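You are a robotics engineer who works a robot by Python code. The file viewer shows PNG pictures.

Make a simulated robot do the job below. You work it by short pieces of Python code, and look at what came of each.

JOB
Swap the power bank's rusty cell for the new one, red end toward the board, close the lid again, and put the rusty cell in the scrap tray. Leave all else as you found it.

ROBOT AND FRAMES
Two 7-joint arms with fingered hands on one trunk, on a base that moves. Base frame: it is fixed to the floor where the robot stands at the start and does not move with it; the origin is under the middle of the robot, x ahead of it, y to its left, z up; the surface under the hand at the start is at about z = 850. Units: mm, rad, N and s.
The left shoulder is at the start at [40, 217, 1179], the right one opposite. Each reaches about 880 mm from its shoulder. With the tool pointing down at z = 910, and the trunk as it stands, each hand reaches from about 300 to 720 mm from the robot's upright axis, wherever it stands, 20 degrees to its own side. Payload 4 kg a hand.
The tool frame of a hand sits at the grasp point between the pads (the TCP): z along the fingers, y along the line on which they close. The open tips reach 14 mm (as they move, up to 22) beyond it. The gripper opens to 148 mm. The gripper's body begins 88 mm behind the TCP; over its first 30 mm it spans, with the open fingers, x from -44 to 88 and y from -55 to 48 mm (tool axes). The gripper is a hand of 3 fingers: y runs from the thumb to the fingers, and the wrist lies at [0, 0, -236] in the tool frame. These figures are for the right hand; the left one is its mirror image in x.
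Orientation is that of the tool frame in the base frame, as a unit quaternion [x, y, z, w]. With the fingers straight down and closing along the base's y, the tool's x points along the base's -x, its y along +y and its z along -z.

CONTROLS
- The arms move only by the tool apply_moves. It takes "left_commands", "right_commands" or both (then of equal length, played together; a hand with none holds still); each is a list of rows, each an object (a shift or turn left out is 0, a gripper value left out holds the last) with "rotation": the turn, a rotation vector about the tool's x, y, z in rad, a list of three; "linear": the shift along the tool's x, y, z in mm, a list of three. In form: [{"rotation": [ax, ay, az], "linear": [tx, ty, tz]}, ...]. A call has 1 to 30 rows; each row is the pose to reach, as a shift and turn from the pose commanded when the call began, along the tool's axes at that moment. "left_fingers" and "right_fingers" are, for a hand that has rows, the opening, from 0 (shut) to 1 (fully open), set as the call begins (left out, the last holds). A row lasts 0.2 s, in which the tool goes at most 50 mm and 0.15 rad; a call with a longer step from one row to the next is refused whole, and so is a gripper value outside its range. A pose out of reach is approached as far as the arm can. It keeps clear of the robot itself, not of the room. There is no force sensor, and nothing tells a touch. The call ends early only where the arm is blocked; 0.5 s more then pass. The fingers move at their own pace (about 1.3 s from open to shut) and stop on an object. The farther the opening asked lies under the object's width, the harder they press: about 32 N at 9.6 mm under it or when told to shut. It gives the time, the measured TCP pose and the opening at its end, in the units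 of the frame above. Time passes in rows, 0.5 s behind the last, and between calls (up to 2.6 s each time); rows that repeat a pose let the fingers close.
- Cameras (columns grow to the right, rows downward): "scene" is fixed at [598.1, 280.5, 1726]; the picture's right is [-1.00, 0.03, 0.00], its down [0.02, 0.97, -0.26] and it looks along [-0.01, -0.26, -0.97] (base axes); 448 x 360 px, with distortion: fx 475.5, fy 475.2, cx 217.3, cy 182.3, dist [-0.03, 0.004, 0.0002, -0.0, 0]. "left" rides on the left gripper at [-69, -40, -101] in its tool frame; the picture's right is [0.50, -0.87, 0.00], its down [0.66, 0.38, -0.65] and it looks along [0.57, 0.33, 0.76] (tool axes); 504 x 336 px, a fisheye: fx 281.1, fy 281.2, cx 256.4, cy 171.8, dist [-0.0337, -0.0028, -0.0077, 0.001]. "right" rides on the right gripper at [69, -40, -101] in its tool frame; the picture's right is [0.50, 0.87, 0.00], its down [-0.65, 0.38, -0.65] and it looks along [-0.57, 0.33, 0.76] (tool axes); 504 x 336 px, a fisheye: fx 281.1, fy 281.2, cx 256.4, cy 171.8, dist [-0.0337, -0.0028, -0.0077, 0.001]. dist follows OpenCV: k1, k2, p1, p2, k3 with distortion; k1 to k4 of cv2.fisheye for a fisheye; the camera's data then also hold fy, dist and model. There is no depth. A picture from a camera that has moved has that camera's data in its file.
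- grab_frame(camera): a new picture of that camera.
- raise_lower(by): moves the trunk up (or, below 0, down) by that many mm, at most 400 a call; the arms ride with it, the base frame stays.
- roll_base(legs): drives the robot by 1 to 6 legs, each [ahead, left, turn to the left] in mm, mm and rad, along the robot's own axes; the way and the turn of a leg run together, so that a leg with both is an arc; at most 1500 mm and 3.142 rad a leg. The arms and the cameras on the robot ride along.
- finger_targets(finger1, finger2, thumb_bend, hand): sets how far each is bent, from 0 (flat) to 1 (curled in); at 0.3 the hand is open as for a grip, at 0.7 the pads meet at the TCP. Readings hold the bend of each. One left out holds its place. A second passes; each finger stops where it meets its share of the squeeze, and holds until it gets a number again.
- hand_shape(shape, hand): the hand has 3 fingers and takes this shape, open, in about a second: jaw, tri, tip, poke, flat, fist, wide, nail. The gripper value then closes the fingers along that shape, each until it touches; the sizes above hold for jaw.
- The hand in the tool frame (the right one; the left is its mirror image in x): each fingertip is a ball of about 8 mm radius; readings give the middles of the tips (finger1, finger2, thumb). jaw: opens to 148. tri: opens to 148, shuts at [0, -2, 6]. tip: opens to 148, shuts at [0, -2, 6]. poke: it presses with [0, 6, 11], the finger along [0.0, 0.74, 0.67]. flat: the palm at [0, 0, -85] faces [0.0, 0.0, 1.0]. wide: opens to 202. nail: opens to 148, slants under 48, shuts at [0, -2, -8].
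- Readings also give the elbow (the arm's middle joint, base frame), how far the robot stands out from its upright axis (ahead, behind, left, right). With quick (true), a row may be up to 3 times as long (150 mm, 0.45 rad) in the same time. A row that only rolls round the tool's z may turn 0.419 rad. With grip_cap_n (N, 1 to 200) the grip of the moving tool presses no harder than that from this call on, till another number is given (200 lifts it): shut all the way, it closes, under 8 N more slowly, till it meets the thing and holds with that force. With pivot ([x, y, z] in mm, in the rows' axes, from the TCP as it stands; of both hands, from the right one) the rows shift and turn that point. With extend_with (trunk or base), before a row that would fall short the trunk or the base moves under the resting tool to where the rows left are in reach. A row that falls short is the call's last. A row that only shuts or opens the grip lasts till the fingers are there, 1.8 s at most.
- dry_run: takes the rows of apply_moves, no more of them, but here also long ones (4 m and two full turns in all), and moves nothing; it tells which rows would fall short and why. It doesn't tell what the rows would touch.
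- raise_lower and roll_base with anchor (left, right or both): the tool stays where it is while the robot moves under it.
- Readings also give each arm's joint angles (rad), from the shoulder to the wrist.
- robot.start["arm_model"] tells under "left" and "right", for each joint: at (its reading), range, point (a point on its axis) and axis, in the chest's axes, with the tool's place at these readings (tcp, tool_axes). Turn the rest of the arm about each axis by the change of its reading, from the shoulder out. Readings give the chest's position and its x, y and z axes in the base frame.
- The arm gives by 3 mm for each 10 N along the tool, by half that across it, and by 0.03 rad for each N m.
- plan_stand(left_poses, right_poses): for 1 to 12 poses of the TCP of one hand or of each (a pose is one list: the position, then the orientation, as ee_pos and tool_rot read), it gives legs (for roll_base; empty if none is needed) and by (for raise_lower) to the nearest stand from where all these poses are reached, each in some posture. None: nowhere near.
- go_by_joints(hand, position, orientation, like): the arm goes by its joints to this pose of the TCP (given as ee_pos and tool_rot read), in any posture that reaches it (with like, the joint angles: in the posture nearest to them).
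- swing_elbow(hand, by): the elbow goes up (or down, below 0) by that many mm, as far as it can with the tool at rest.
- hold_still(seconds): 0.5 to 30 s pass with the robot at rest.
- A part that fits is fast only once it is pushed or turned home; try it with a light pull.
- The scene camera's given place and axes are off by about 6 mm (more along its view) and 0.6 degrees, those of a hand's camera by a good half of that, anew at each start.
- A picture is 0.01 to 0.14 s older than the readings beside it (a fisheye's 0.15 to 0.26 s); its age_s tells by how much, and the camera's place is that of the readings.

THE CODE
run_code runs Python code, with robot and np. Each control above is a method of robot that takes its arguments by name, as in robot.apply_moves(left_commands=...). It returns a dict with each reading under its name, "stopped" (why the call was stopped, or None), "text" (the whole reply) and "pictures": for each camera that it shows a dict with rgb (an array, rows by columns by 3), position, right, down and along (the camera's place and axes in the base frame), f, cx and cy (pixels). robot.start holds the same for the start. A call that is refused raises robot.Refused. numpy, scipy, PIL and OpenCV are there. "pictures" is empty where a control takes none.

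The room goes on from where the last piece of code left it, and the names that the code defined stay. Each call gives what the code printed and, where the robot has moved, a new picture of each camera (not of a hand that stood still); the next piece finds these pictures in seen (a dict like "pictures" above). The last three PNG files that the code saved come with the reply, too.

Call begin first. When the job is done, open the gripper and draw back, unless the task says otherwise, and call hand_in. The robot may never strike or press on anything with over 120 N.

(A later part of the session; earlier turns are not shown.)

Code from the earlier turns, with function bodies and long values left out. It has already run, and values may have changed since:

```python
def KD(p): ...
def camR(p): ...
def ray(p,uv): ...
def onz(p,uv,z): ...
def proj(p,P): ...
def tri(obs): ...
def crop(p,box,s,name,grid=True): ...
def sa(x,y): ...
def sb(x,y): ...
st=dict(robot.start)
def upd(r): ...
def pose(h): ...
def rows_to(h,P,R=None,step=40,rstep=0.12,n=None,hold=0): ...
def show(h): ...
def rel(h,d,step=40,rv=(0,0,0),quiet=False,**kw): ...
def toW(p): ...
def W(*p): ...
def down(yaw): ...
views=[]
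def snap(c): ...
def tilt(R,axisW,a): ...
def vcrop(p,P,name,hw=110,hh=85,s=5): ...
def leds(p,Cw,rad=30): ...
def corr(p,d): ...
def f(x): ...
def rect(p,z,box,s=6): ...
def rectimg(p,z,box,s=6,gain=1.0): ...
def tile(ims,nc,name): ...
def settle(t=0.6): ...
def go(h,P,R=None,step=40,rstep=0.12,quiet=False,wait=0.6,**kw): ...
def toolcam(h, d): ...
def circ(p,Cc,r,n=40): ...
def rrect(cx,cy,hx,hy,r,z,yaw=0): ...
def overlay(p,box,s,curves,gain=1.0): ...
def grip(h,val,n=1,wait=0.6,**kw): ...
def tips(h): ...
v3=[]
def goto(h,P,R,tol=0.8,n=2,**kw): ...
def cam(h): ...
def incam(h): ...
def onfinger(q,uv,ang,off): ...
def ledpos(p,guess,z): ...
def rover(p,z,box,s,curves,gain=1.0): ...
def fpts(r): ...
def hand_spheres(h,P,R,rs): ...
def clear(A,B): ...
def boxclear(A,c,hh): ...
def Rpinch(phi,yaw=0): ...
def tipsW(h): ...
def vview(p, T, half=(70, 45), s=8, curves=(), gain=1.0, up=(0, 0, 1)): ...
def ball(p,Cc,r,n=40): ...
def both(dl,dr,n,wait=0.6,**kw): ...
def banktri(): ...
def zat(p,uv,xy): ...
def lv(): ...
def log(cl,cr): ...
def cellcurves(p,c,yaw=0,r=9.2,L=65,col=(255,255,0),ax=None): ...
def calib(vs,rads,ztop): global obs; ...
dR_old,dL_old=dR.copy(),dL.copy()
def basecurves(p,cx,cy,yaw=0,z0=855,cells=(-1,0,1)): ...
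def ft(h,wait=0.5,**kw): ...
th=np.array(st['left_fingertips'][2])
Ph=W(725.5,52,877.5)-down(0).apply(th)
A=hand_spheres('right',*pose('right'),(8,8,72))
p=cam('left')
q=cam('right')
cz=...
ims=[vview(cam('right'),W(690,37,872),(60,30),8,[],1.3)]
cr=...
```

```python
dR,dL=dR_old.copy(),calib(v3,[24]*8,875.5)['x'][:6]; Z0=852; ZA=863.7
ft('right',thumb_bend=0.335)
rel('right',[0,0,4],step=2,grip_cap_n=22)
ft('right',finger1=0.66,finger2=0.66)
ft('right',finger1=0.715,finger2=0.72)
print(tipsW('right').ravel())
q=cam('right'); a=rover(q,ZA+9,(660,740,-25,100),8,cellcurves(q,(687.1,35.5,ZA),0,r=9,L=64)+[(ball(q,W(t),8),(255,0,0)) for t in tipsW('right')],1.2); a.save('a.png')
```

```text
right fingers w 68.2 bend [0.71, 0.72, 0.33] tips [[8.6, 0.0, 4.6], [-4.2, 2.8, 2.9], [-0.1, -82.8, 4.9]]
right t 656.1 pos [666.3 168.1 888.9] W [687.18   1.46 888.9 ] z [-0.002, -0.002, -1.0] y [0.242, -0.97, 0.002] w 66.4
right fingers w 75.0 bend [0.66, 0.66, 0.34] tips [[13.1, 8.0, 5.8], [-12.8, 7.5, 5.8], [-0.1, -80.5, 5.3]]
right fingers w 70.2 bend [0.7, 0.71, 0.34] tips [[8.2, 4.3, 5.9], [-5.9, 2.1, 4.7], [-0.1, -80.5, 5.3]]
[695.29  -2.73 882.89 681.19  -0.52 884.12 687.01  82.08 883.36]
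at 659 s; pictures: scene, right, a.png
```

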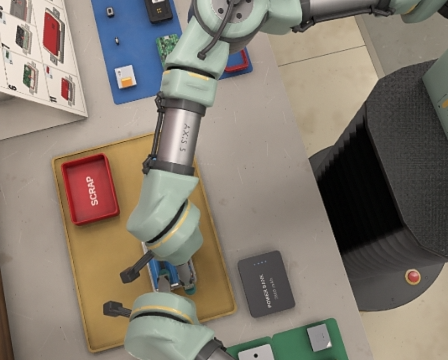

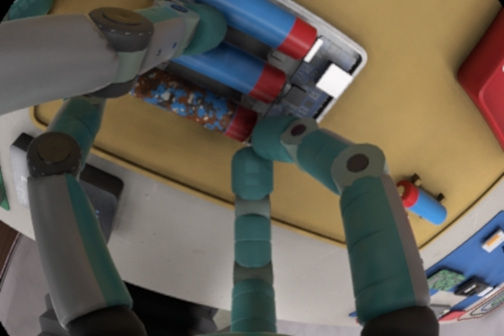

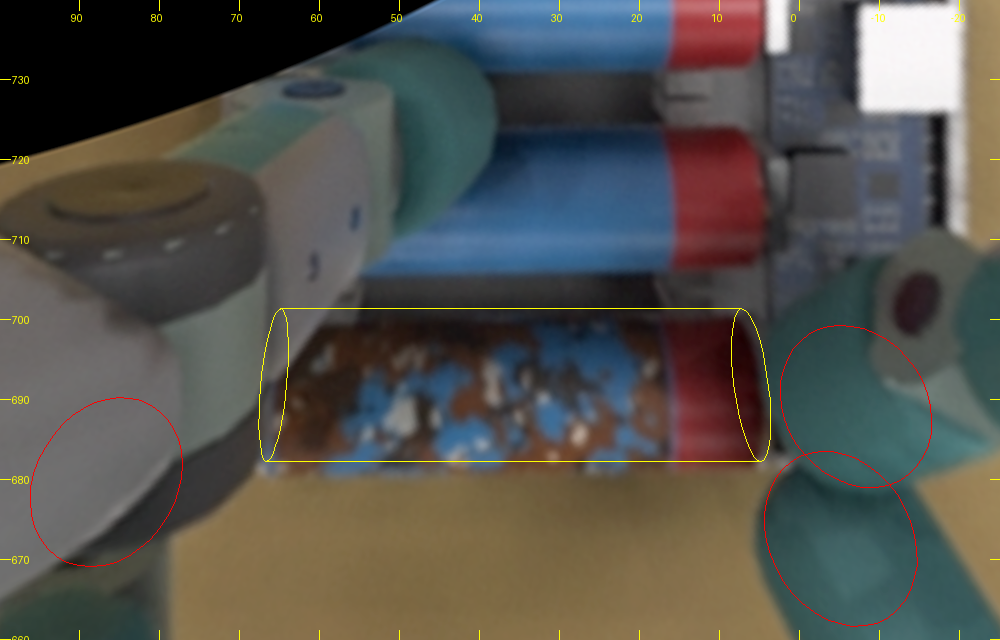

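```python
rel('left',[0,0,-2],step=1,quiet=True); cz-=2; print('giveL %.1f'%(pose('left')[0][2]-cz),tipsW('left')[2])
cr=pose('right')[0][2]
rel('right',W(-1.6,-2,-5),step=2,quiet=True); cr-=5
for i in range(4):
    rel('right',[0,0,-1.8],step=1,quiet=True); cr-=1.8
    t=tipsW('right'); print('give %.1f'%(pose('right')[0][2]-cr),t.ravel(),st['right_fingertips'])
    if pose('right')[0][2]-cr>2.5 or t[:2,2].mean()<873.8: break
ft('right',thumb_bend=0.44); print('give %.1f'%(pose('right')[0][2]-cr),tipsW('right').ravel())
q=cam('right'); vview(q,W(687,37,870),(60,30),10,[(ball(q,W(t),8),(255,255,0)) for t in tipsW('right')],1.3).save('a.png')
```

```text
giveL 3.3 [725.33  47.91 872.2 ]
give 2.9 [692.94  -5.54 879.09 678.84  -3.33 880.32 684.66  79.26 879.56] [[8.2, 4.3, 5.9], [-5.9, 2.1, 4.7], [-0.1, -80.5, 5.3]]
right fingers w 42.0 bend [0.71, 0.7, 0.48] tips [[5.5, 0.8, 5.4], [-7.4, 4.1, 5.4], [0.5, -55.6, 7.6]]
give 7.1 [691.05   1.12 883.82 678.16  -2.21 883.74 685.97  57.52 881.91]
at 668 s; pictures: scene, right, left, a.png
```

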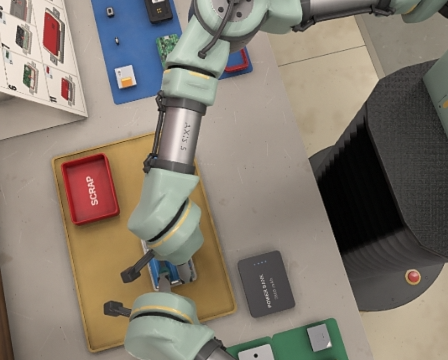

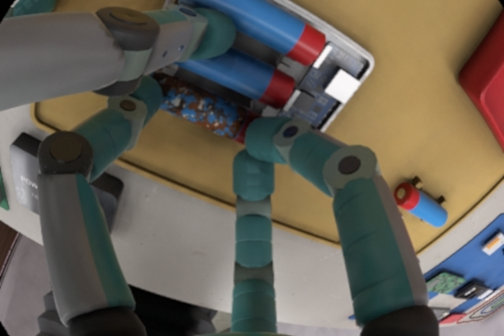

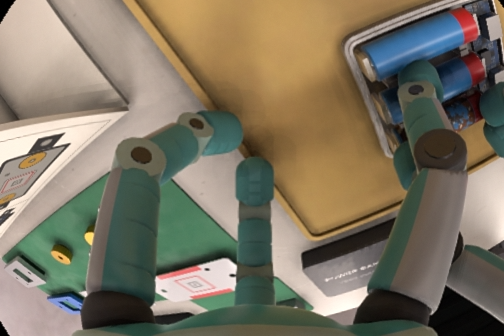

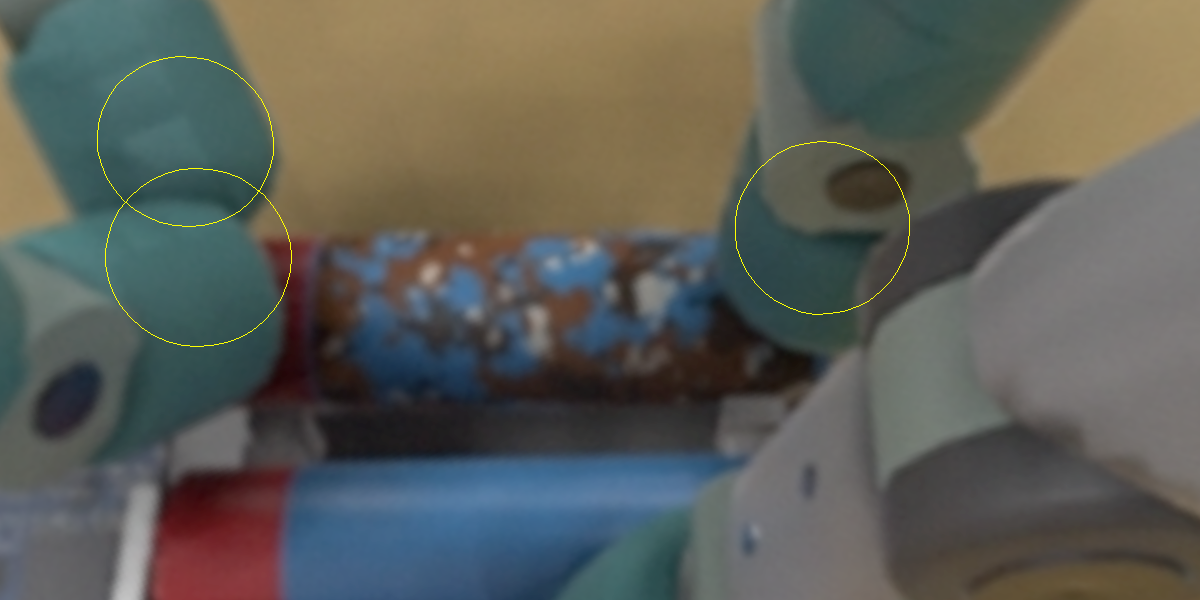

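```python
rel('right',[0,0,11],step=3)
ft('right',finger1=0.66,finger2=0.66,thumb_bend=0.33)
ft('right',finger1=0.705,finger2=0.71)
rel('right',W(0,-5,-2))
print(tipsW('right').ravel()); print('giveL %.1f'%(pose('left')[0][2]-cz),tipsW('left')[2])
q=cam('right'); a=rover(q,ZA+9,(660,740,-25,100),8,cellcurves(q,(686,31,ZA),0,r=9,L=64)+[(ball(q,W(t),8),(255,0,0)) for t in tipsW('right')],1.2)
p=cam('left'); b=rover(p,ZA,(660,765,-35,100),6,basecurves(p,711.7,19,0.0,852),1.2)
tile([a,b],2,'a.png')
```

```text
right t 670.4 pos [665.4 165.8 893.6] W [685.75  -0.55 893.6 ] z [-0.004, -0.002, -1.0] y [0.24, -0.971, 0.002] w 47.0
right fingers w 75.0 bend [0.66, 0.66, 0.33] tips [[14.0, 7.9, 5.4], [-13.4, 7.8, 6.2], [-0.2, -80.5, 5.8]]
right fingers w 70.3 bend [0.69, 0.7, 0.33] tips [[8.1, 3.6, 6.8], [-6.4, 3.4, 4.1], [-0.2, -80.5, 5.8]]
right t 674.9 pos [667.1 160.3 890.5] W [686.06  -6.3  890.5 ] z [-0.004, -0.002, -1.0] y [0.24, -0.971, 0.002] w 70.3
[694.12  -9.93 883.67 679.63  -9.69 886.43 686.04  74.2  884.58]
giveL 2.3 [723.5   45.23 872.29]
at 675 s; pictures: scene, right, a.png
```

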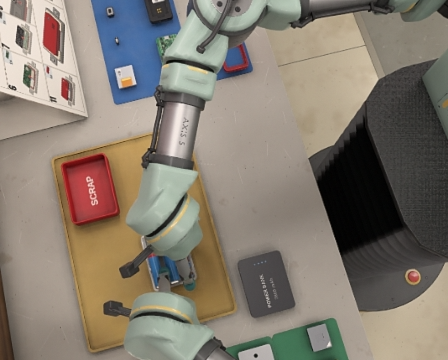

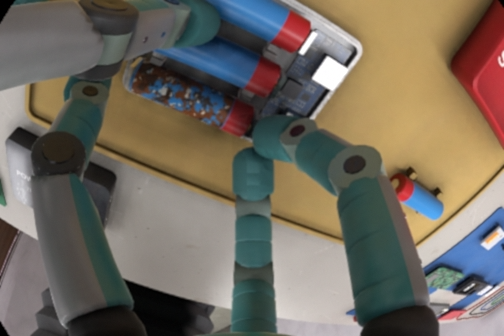

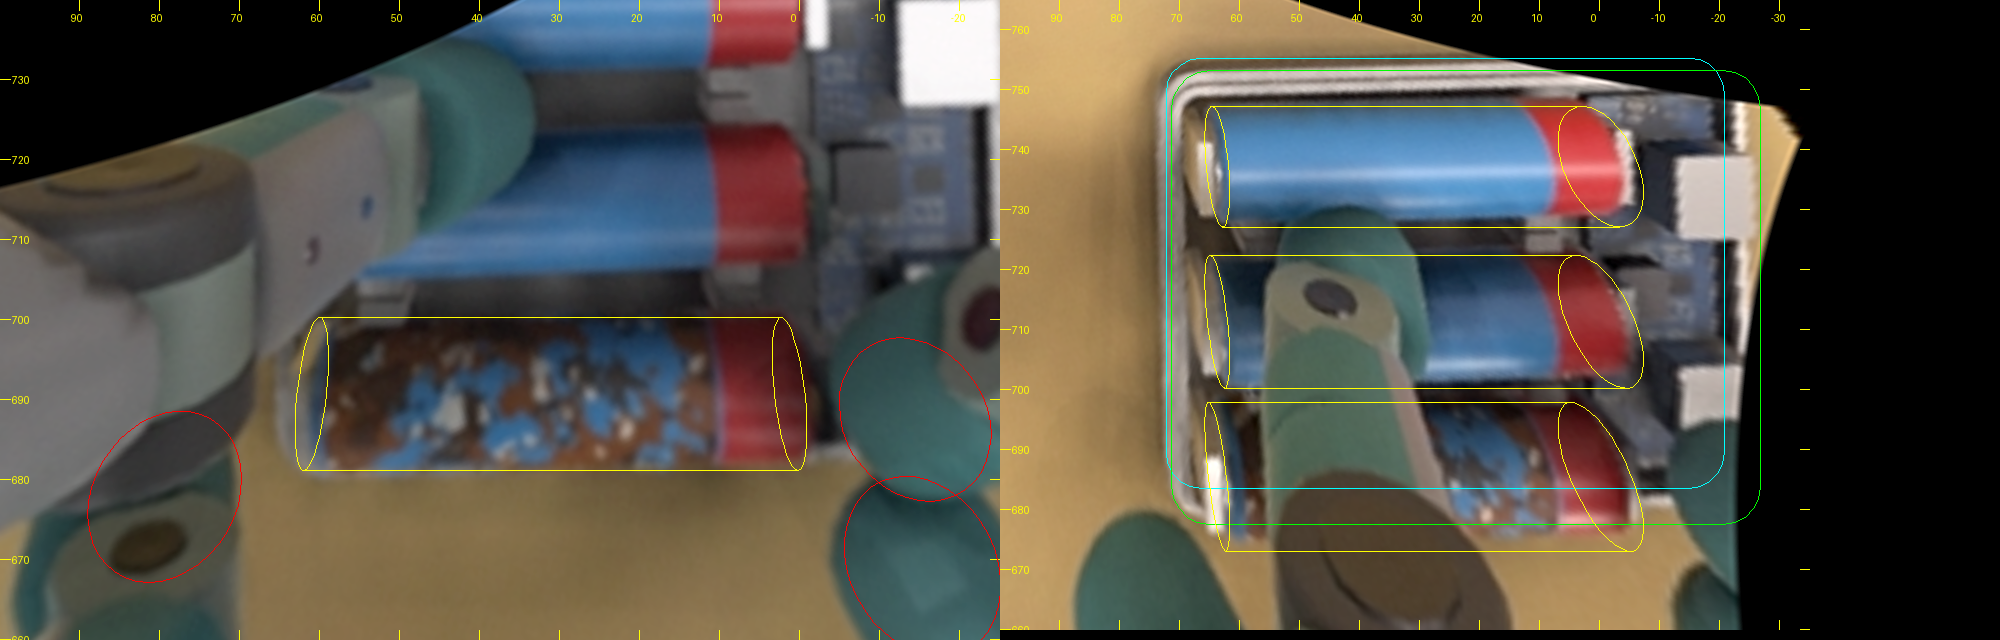

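```python
cr=pose('right')[0][2]
rel('right',W(0,0,-4),rv=(0,0,0.015),step=2,quiet=True); cr-=4
for i in range(5):
    rel('right',[0,0,-2],step=1,quiet=True); cr-=2
    t=tipsW('right'); print('give %.1f'%(pose('right')[0][2]-cr),t.ravel(),st['right_fingertips'])
    if pose('right')[0][2]-cr>4 or t[:2,2].mean()<874.2: break
q=cam('right'); vview(q,W(686,31,870),(60,30),10,[(ball(q,W(t),8),(255,255,0)) for t in tipsW('right')],1.3).save('a.png')
```

```text
give 1.4 [694.57  -9.49 879.08 680.08  -9.48 881.84 685.13  74.49 879.82] [[8.1, 3.6, 6.8], [-6.4, 3.4, 4.1], [-0.2, -80.5, 5.8]]
give 1.4 [694.06  -9.06 877.08 679.57  -9.05 879.84 684.62  74.92 877.82] [[8.1, 3.6, 6.8], [-6.4, 3.4, 4.1], [-0.2, -80.5, 5.8]]
give 1.5 [691.64 -10.44 875.88 678.14  -9.82 877.94 683.18  74.15 875.92] [[7.1, 4.2, 6.1], [-6.4, 3.4, 4.1], [-0.2, -80.5, 5.8]]
give 3.4 [693.   -11.61 875.78 679.49 -10.99 876.74 684.54  72.98 875.82] [[7.1, 4.2, 6.1], [-6.4, 3.4, 5.2], [-0.2, -80.5, 5.8]]
give 2.8 [693.94 -10.98 873.98 681.42  -8.75 875.63 684.28  74.39 873.22] [[8.3, 5.0, 5.3], [-4.2, 2.6, 3.7], [-0.2, -80.5, 5.8]]
at 685 s; pictures: scene, right, a.png
```

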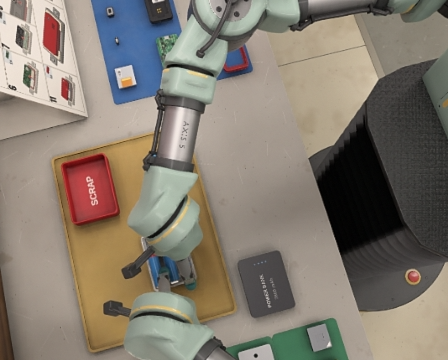

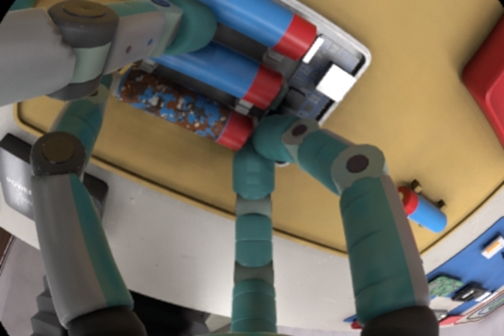

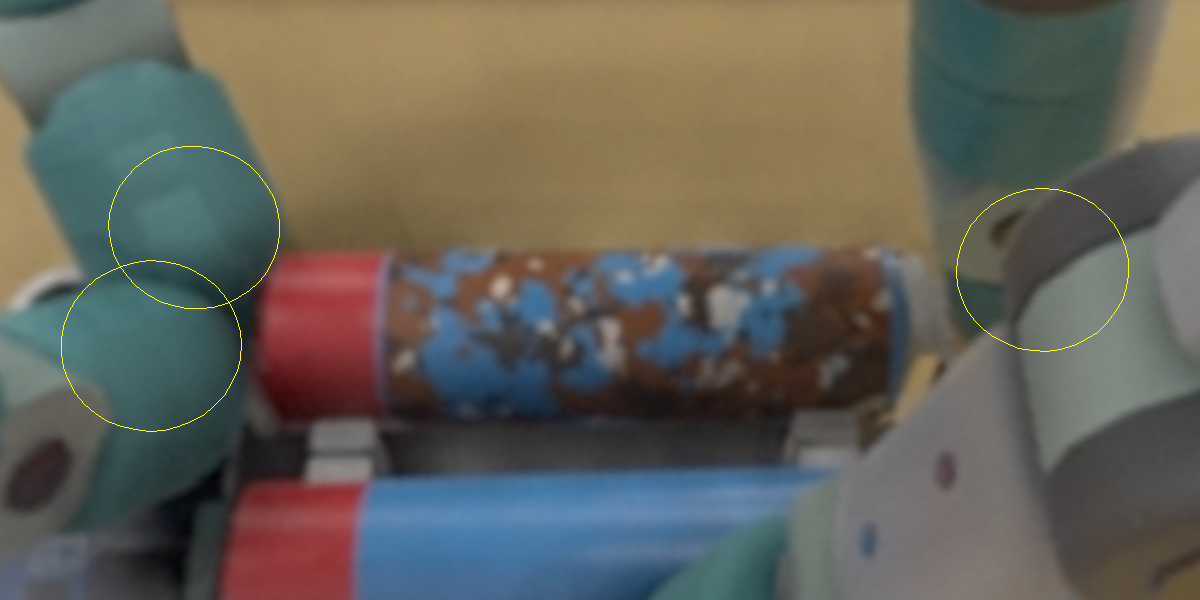

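```python
rel('right',W(0,2.0,0),quiet=True); print('give %.1f'%(pose('right')[0][2]-cr),tipsW('right').ravel())
ft('right',thumb_bend=0.37); print('give %.1f'%(pose('right')[0][2]-cr),tipsW('right').ravel())
ft('right',thumb_bend=0.41); print('give %.1f'%(pose('right')[0][2]-cr),tipsW('right').ravel())
q=cam('right'); vview(q,W(686,31,870),(60,30),10,[(ball(q,W(t),8),(255,255,0)) for t in tipsW('right')],1.3).save('a.png')
p=cam('left'); vview(p,W(690,55,870),(35,30),14,[(ball(p,W(tipsW('right')[2]),8),(255,255,0))],1.3).save('b.png')
```

```text
give 2.8 [694.06 -11.78 873.8  679.54  -9.94 875.13 684.67  73.62 873.2 ]
right fingers w 64.3 bend [0.7, 0.71, 0.39] tips [[5.8, 2.3, 6.6], [-6.0, 1.0, 4.3], [0.3, -76.5, 4.8]]
give 5.8 [690.66  -8.46 875.69 678.85  -7.29 878.02 684.24  70.28 877.22]
right fingers w 59.2 bend [0.69, 0.7, 0.4] tips [[7.2, 4.4, 7.7], [-5.7, 4.7, 6.0], [-0.2, -68.3, 5.7]]
give 6.8 [692.29  -8.   875.55 679.4   -8.49 877.26 683.91  64.57 878.3 ]
at 694 s; pictures: scene, right, a.png, b.png
```

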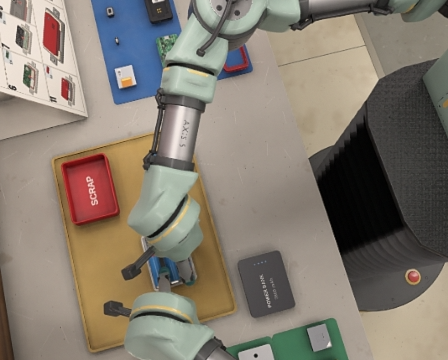

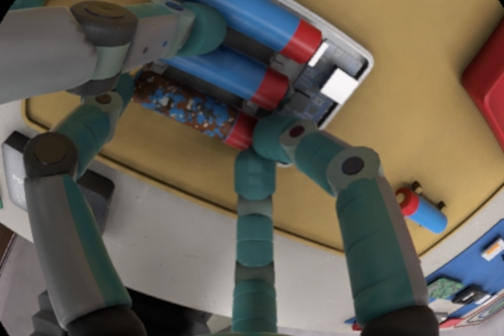

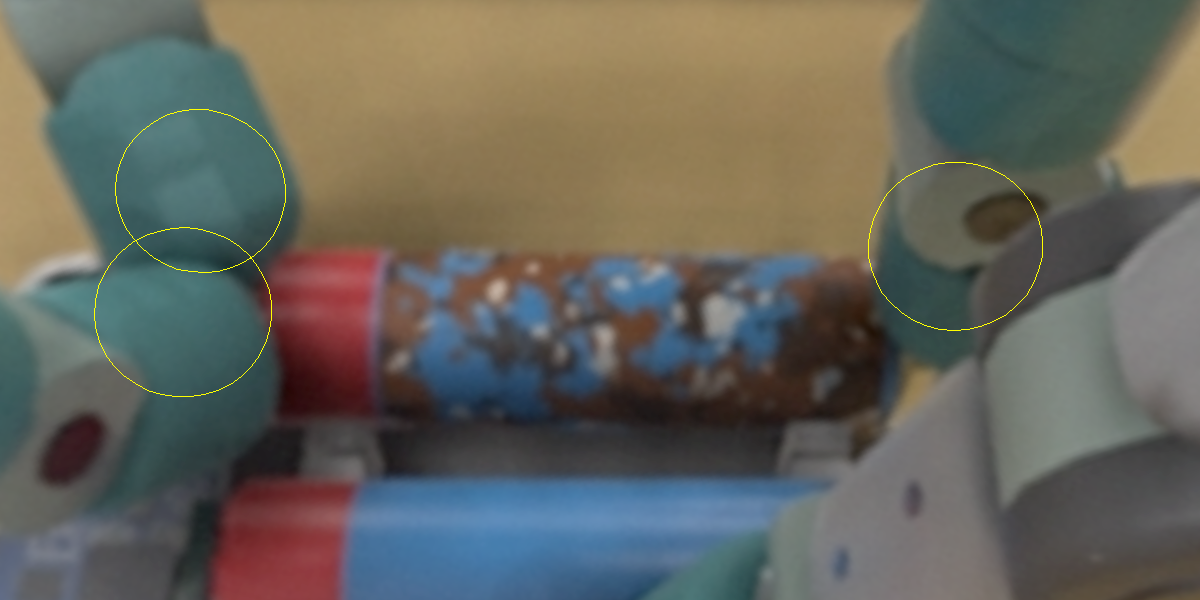

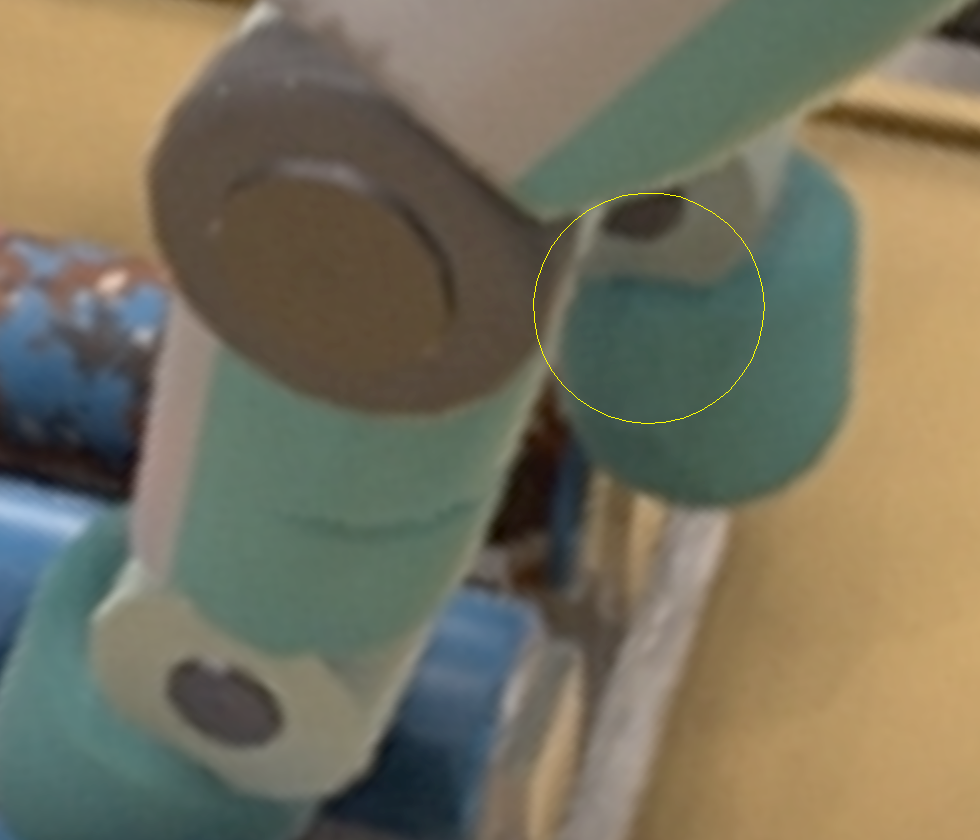

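```python
ft('right',thumb_bend=0.33)
rel('right',[0,0,16],step=4)
rel('right',W(-10,-25,25),step=12)
print('giveL %.1f'%(pose('left')[0][2]-cz),tipsW('left')[2])
rel('left',[0,0,1.5],quiet=True); cz+=1.5
rel('left',W(24,0,0),step=2); print('giveL %.1f'%(pose('left')[0][2]-cz),tipsW('left')[2],st['left_fingertips'][2])
p=cam('left'); b=rover(p,ZA,(680,790,-40,100),7,basecurves(p,734,19,0.03,852),1.2); b.save('a.png')
```

```text
right fingers w 67.4 bend [0.71, 0.71, 0.34] tips [[6.9, -0.6, 4.8], [-7.2, -0.8, 3.7], [0.1, -82.8, 3.9]]
right t 698.3 pos [666.3 163.3 894.6] W [686.01  -3.19 894.6 ] z [-0.003, -0.004, -1.0] y [0.254, -0.967, 0.003] w 61.2
right t 700.3 pos [660.2 135.5 920.2] W [673.35 -28.68 920.2 ] z [-0.003, -0.004, -1.0] y [0.254, -0.967, 0.003] w 61.2
giveL 2.8 [723.53  45.44 872.07]
left t 705.0 pos [692.4 308.1 876.3] W [746.45 130.95 876.3 ] z [-0.004, -0.0, -1.0] y [-0.229, 0.974, 0.0] w 80.6
giveL 0.6 [745.19  44.16 872.26] [0.0, -86.8, 4.0]
at 705 s; pictures: scene, right, left, a.png
```

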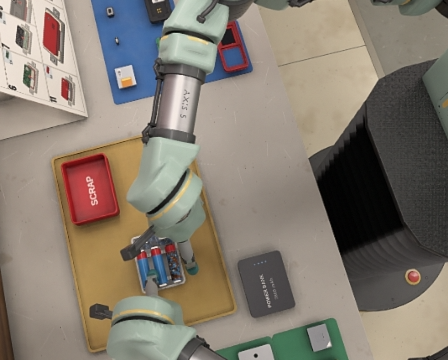

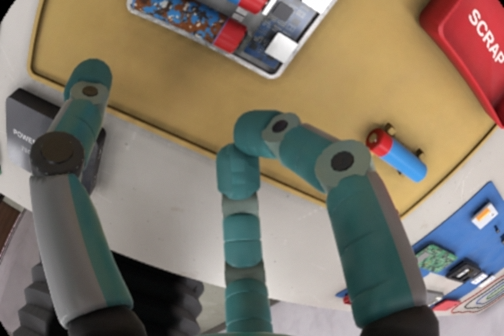

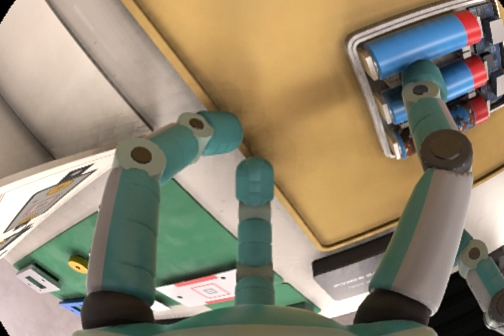

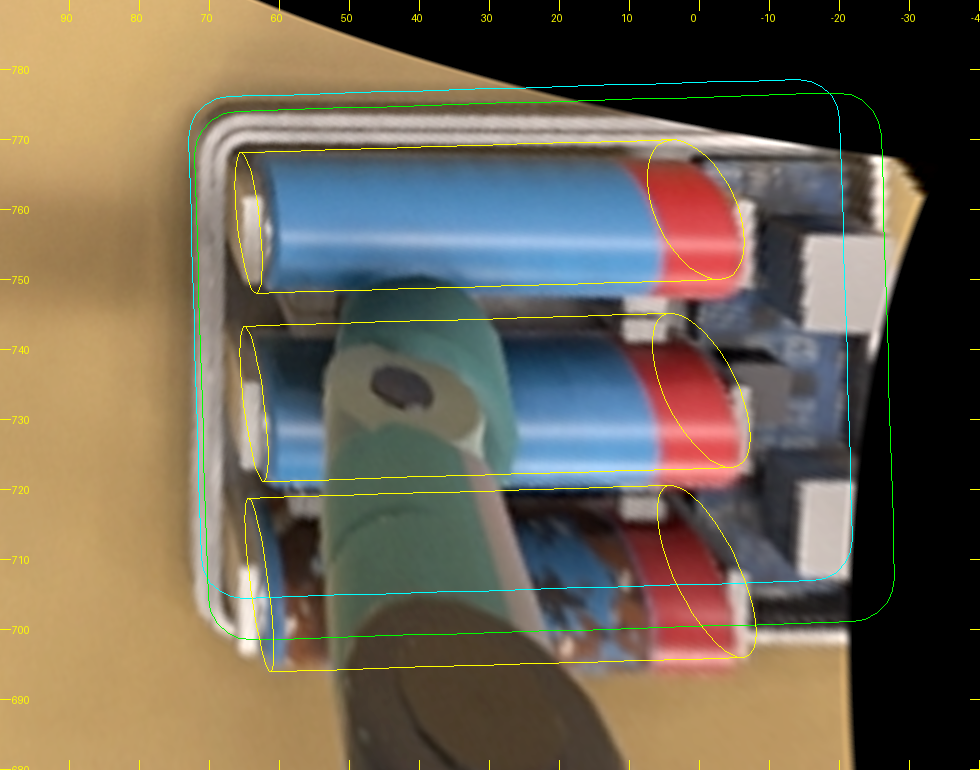

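```python
rel('left',[0,0,8],step=3,quiet=True); ft('left',thumb_bend=0.36)
t=tipsW('left')[2]; rel('left',W(745.2-t[0],56-t[1],0),step=5,quiet=True)
t=tipsW('left')[2]; cz=pose('left')[0][2]; d=t[2]-873.3+4.0
rel('left',[0,0,-d],step=1.5,quiet=True); cz-=d; print('giveL %.1f'%(pose('left')[0][2]-cz),tipsW('left')[2],st['left_fingertips'][2])
go('right',W(680,10,925),down(2.3),rstep=0.14,quiet=True)
ft('right',finger1=0.575,finger2=0.575,thumb_bend=0.62)
def Rroll(a): return tilt(down(np.pi/2-0.005),(0,1,0),-a)
th=np.array(st['right_fingertips'][2]); th[0]=0
Pt=W(719.5,30,877.5)-Rroll(0.31).apply(th); print(toW(Pt))
B=hand_spheres('left',*pose('left'),(15,15,80))
for dz in (0,20): print(clear(hand_spheres('right',Pt+[0,0,dz],Rroll(0.31),(28,28,24)),B))
go('right',Pt+W(-8,-4,24),Rroll(0.31),step=15,rstep=0.14)
goto('right',Pt+[0,0,9],Rroll(0.31),step=6,n=1); print(tipsW('right'))
q=cam('right'); rover(q,ZA,(660,770,-40,90),7,basecurves(q,732.3,18.3,-0.005,852)+[(ball(q,W(t),8),(255,0,0)) for t in tipsW('right')],1.2).save('a.png')
```

```text
left fingers w 68.9 bend [0.66, 0.66, 0.37] tips [[-13.5, 8.1, 6.4], [12.7, 8.2, 5.5], [0.0, -75.3, 5.8]]
giveL 2.6 [745.88  55.25 872.59] [-0.3, -77.9, 5.4]
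right fingers w 32.6 bend [0.57, 0.57, 0.62] tips [[28.0, 16.3, 5.4], [-26.6, 16.0, 5.5], [-0.1, -23.1, 5.6]]
[695.79  30.12 875.79]
{(2, 2): 6.8}
{(2, 2): 12.6}
right t 719.9 pos [661.  192.2 900.1] W [687.88  26.13 900.1 ] z [0.296, 0.076, -0.952] y [-0.925, -0.224, -0.306] w 32.6
right t 722.7 pos [667.4 198.6 885.5] W [695.64  30.79 885.5 ] z [0.292, 0.068, -0.954] y [-0.926, -0.228, -0.299] w 32.6
[[681.57   2.81 875.58]
 [682.84  58.81 874.84]
 [719.36  30.78 887.07]]
at 723 s; pictures: scene, right, left, a.png
```

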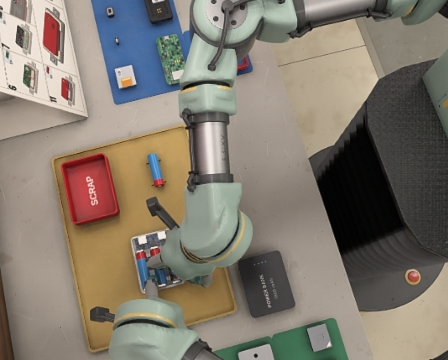

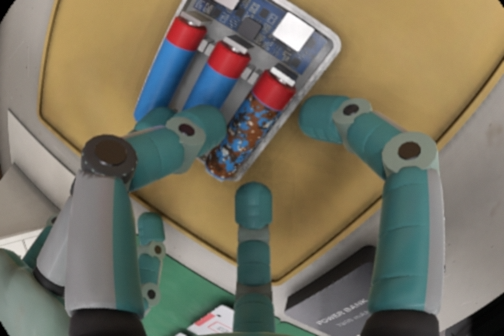

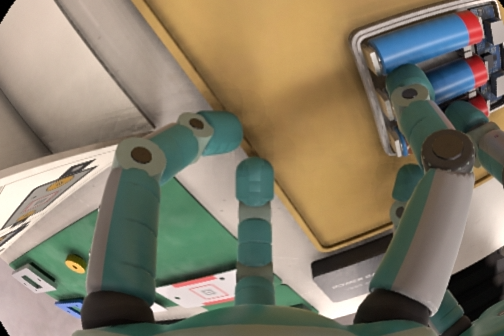

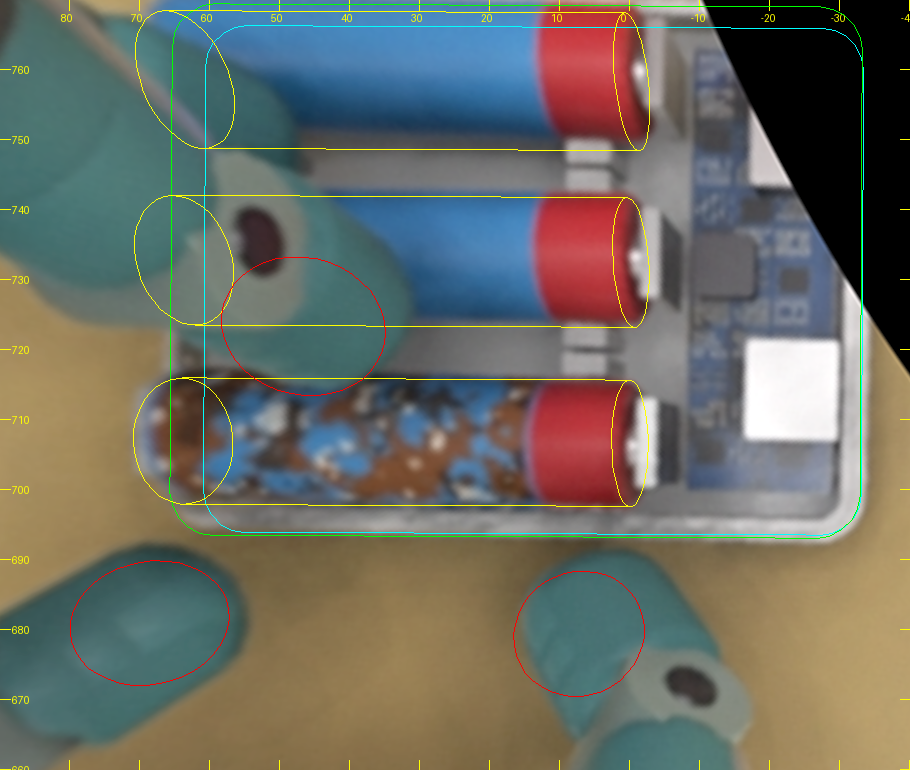

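```python
ft('right',finger1=0.6,finger2=0.6)
CX=706.8; th=np.array(st['right_fingertips'][2]); th[0]=0; print(th)
cmdP,cmdR=pose('right')
def goc(P,R,step=1.5,wait=0.5):
    # move relative to the tracked commanded pose
    global cmdP,cmdR
    dl=cmdR.inv().apply(P-cmdP); rv=(cmdR.inv()*R).as_rotvec(); n=max(1,int(np.ceil(max(np.linalg.norm(dl)/step,np.linalg.norm(rv)/0.03))))
    rows=[{'linear':(dl*i/n).tolist(),'rotation':(rv*i/n).tolist()} for i in range(1,n+1)]
    upd(robot.apply_moves(right_commands=rows)); settle(wait); cmdP,cmdR=np.array(P),R
def thumbto(x,h,a,step=1.5):
    R=Rroll(a); goc(W(CX+x,30.5,ZA+h)-R.apply(th),R,step)
    t=tipsW('right'); print('want',x,h,'thumb %.1f %.1f'%(t[2,0]-CX,t[2,2]-ZA),'fingers %.1f %.1f'%(t[:2,0].mean()-CX,t[:2,2].mean()-ZA),'hand off',toW(pose('right')[0]-cmdP),st['right_fingertips'][2],'L',tipsW('left')[2])
def rv_(): return vview(cam('right'),W(702,20,866),(42,34),9,[],1.3)
thumbto(12.5,15,0.31,2.5); thumbto(10.8,11.8,0.31); ims=[rv_()]
thumbto(8,11.8,0.31); ims.append(rv_())
thumbto(5,14.5,0.34); ims.append(rv_())
tile(ims,2,'a.png')
```

```text
right fingers w 27.8 bend [0.6, 0.6, 0.62] tips [[23.0, 13.6, 6.2], [-23.4, 13.5, 6.5], [-0.1, -23.1, 5.6]]
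[  0.  -23.1   5.6]
want 12.5 15 thumb 12.3 14.8 fingers -22.3 2.8 hand off [-0.17 -2.35 -0.29] [-0.1, -23.1, 5.6] L [745.59  55.18 872.37]
want 10.8 11.8 thumb 9.9 13.5 fingers -22.8 1.5 hand off [ 0.46 -0.02  1.41] [0.1, -21.9, 5.1] L [745.47  55.1  872.27]
want 8 11.8 thumb 4.5 15.3 fingers -24.9 4.1 hand off [ 0.81 -1.16  3.81] [0.5, -18.8, 4.9] L [745.14  55.   872.28]
want 5 14.5 thumb 5.7 17.5 fingers -27.1 5.9 hand off [ 1.67 -0.85  3.52] [0.7, -22.0, 6.0] L [745.21  54.87 872.21]
at 731 s; pictures: scene, right, a.png
```

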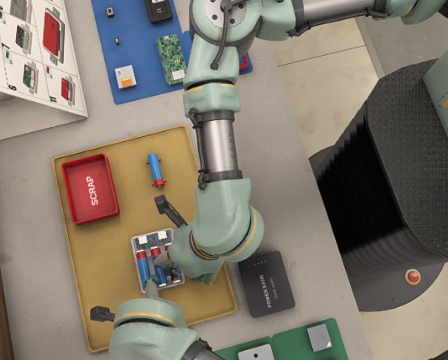

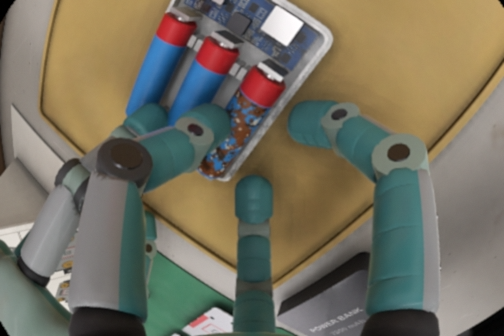

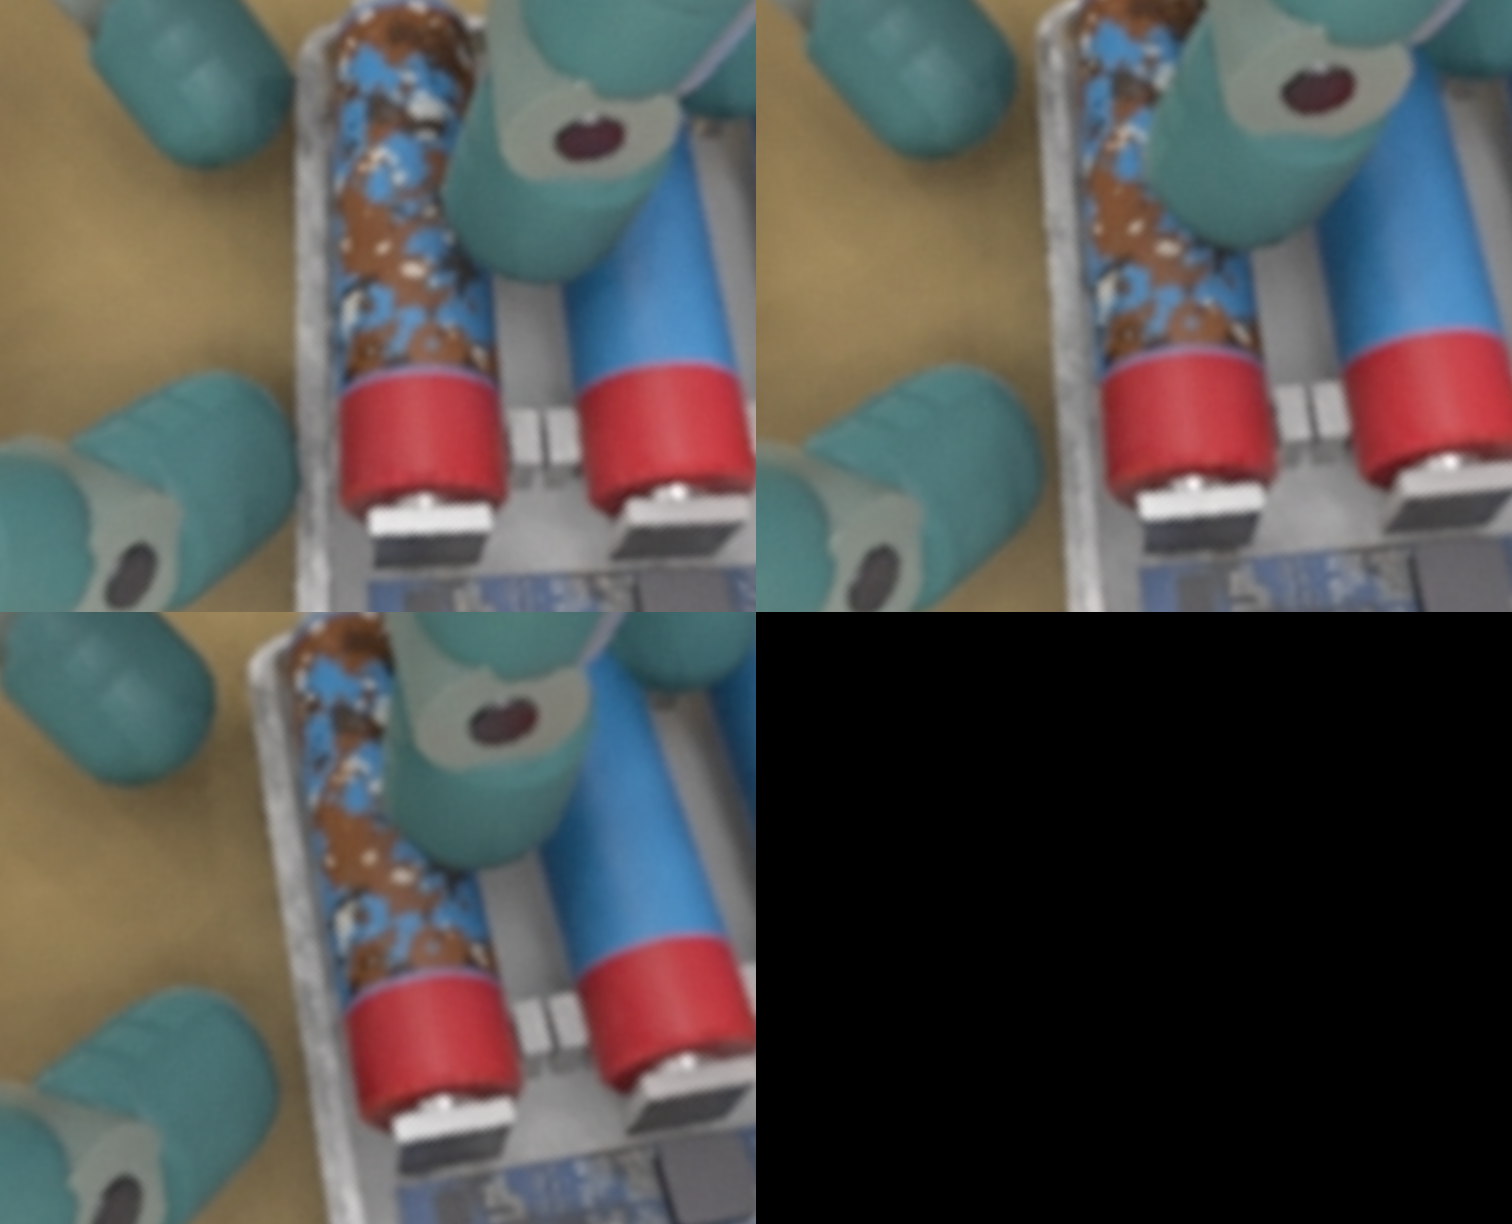

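```python
rel('right',W(-5,-3,25),step=6)
go('right',W(690,-30,925),down(2.3),rstep=0.14,quiet=True)
go('right',W(705,-47,915),down(np.pi),rstep=0.14,quiet=True)
ft('right',finger1=0.66,finger2=0.66,thumb_bend=0.36)
th=np.array(st['right_fingertips'][2]); th[0]=0
Pt=W(719.7,29,873)-down(np.pi).apply(th); print(toW(Pt))
B=hand_spheres('left',*pose('left'),(15,15,80)); print(clear(hand_spheres('right',Pt,down(np.pi),(15,15,78)),B))
goto('right',Pt+[0,0,13],down(np.pi),step=8,n=1); print(tipsW('right'))
q=cam('right'); p=cam('left')
tile([rover(x,ZA,(680,770,-40,80),7,basecurves(x,732.3,18.3,-0.005,852)+[(ball(x,W(tipsW('right')[2]),8),(255,0,0))],1.2) for x in(q,p)],2,'a.png')
```

```text
right t 733.1 pos [656.  189.9 899.7] W [682.47  25.11 899.7 ] z [0.327, 0.084, -0.941] y [-0.915, -0.222, -0.337] w 28.3
right fingers w 67.5 bend [0.66, 0.66, 0.37] tips [[12.9, 8.2, 6.1], [-13.4, 7.9, 5.9], [0.4, -73.8, 5.4]]
[719.7 -44.8 878.4]
{(2, 2): 9.8}
right t 742.9 pos [709.4 131.  891.2] W [719.99 -44.98 891.2 ] z [0.003, -0.006, -1.0] y [0.242, -0.97, 0.006] w 67.5
[[732.89 -53.23 885.17]
 [706.59 -52.91 885.33]
 [720.43  28.78 885.34]]
at 743 s; pictures: scene, right, a.png
```

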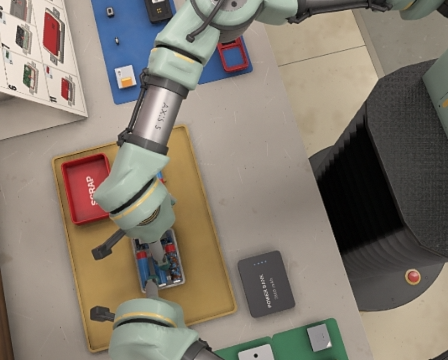

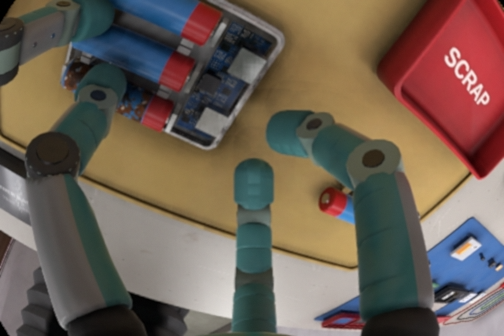

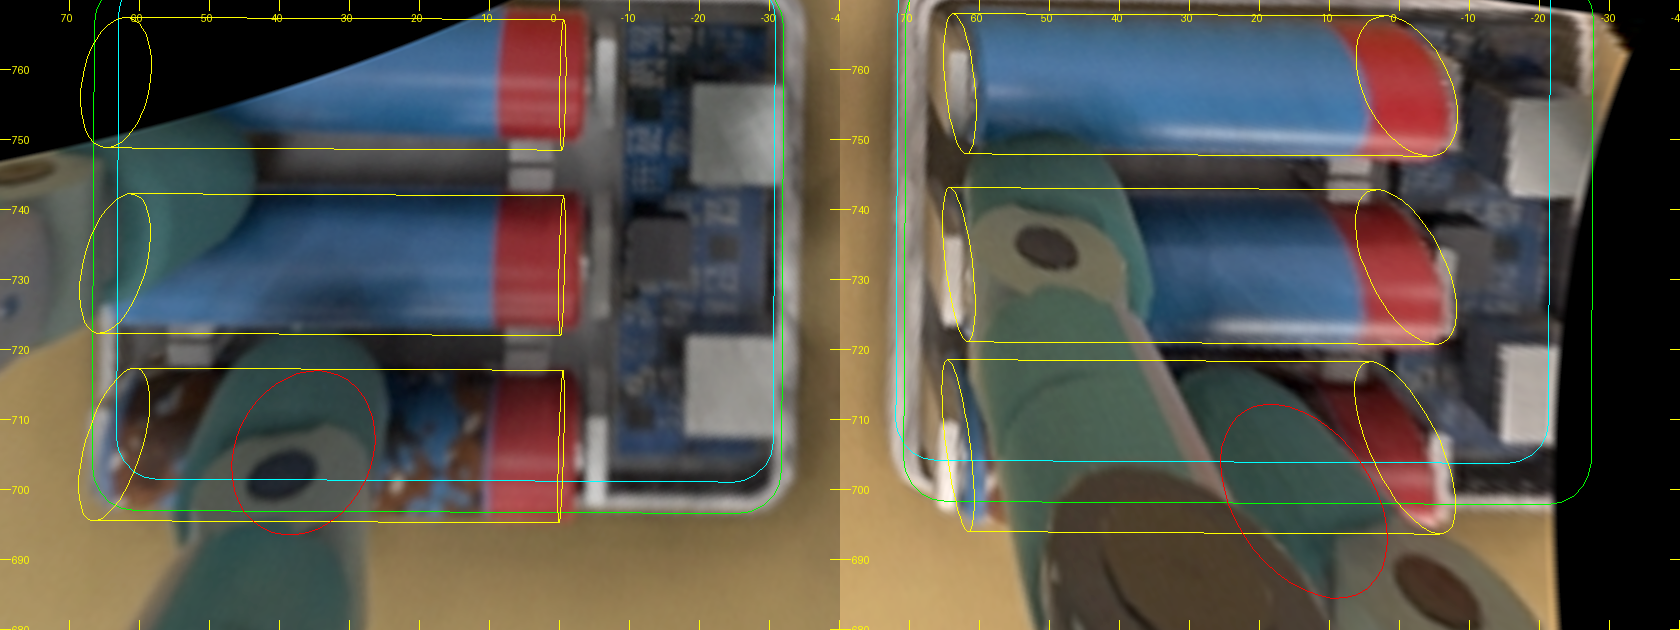

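```python
cmdP,cmdR=pose('right'); Rv0=cmdR; P0=cmdP.copy(); t0=tipsW('right')[2].copy()
def thumbto(x,h,step=1.5,y=28.8):
    goc(P0+W(CX+x-t0[0],y-t0[1],ZA+h-t0[2]),Rv0,step)
    t=tipsW('right'); print('want',x,h,'thumb %.1f %.1f y %.1f'%(t[2,0]-CX,t[2,2]-ZA,t[2,1]),'hand off',toW(pose('right')[0]-cmdP),st['right_fingertips'][2],'L',tipsW('left')[2],st['left_fingertips'][2])
def rv_(): return vview(cam('right'),W(712,18,866),(42,30),8,[],1.3)
thumbto(13,13,2.5); thumbto(13,9); thumbto(13,7); ims=[rv_()]
thumbto(9,7); ims.append(rv_())
thumbto(5,8); ims.append(rv_())
thumbto(2,11); ims.append(rv_())
tile(ims,2,'a.png')
```

```text
want 13 13 thumb 12.7 11.5 y 32.0 hand off [ 0.1   1.15 -1.36] [0.3, -75.8, 5.7] L [745.64  52.49 871.41] [-0.3, -77.9, 5.4]
want 13 9 thumb 12.7 13.3 y 34.3 hand off [-0.26  4.64  3.74] [0.7, -74.6, 6.2] L [744.63  52.49 871.78] [0.4, -78.3, 4.7]
want 13 7 thumb 11.9 10.8 y 32.2 hand off [0.54 0.83 0.74] [-0.8, -76.3, 3.7] L [744.9   52.26 871.66] [0.2, -78.0, 4.9]
want 9 7 thumb 11.1 11.5 y 32.7 hand off [2.33 0.25 2.34] [-0.1, -77.4, 4.1] L [744.37  51.89 871.89] [0.2, -78.0, 4.9]
want 5 8 thumb 10.6 9.0 y 31.3 hand off [3.95 1.46 2.64] [0.6, -74.7, 8.3] L [744.11  53.55 872.84] [-0.2, -78.7, 4.9]
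want 2 11 thumb 6.0 16.7 y 31.8 hand off [ 3.53 -2.32  0.74] [-0.2, -79.1, 1.0] L [743.44  53.81 872.12] [0.0, -78.0, 5.8]
at 754 s; pictures: scene, right, a.png
```

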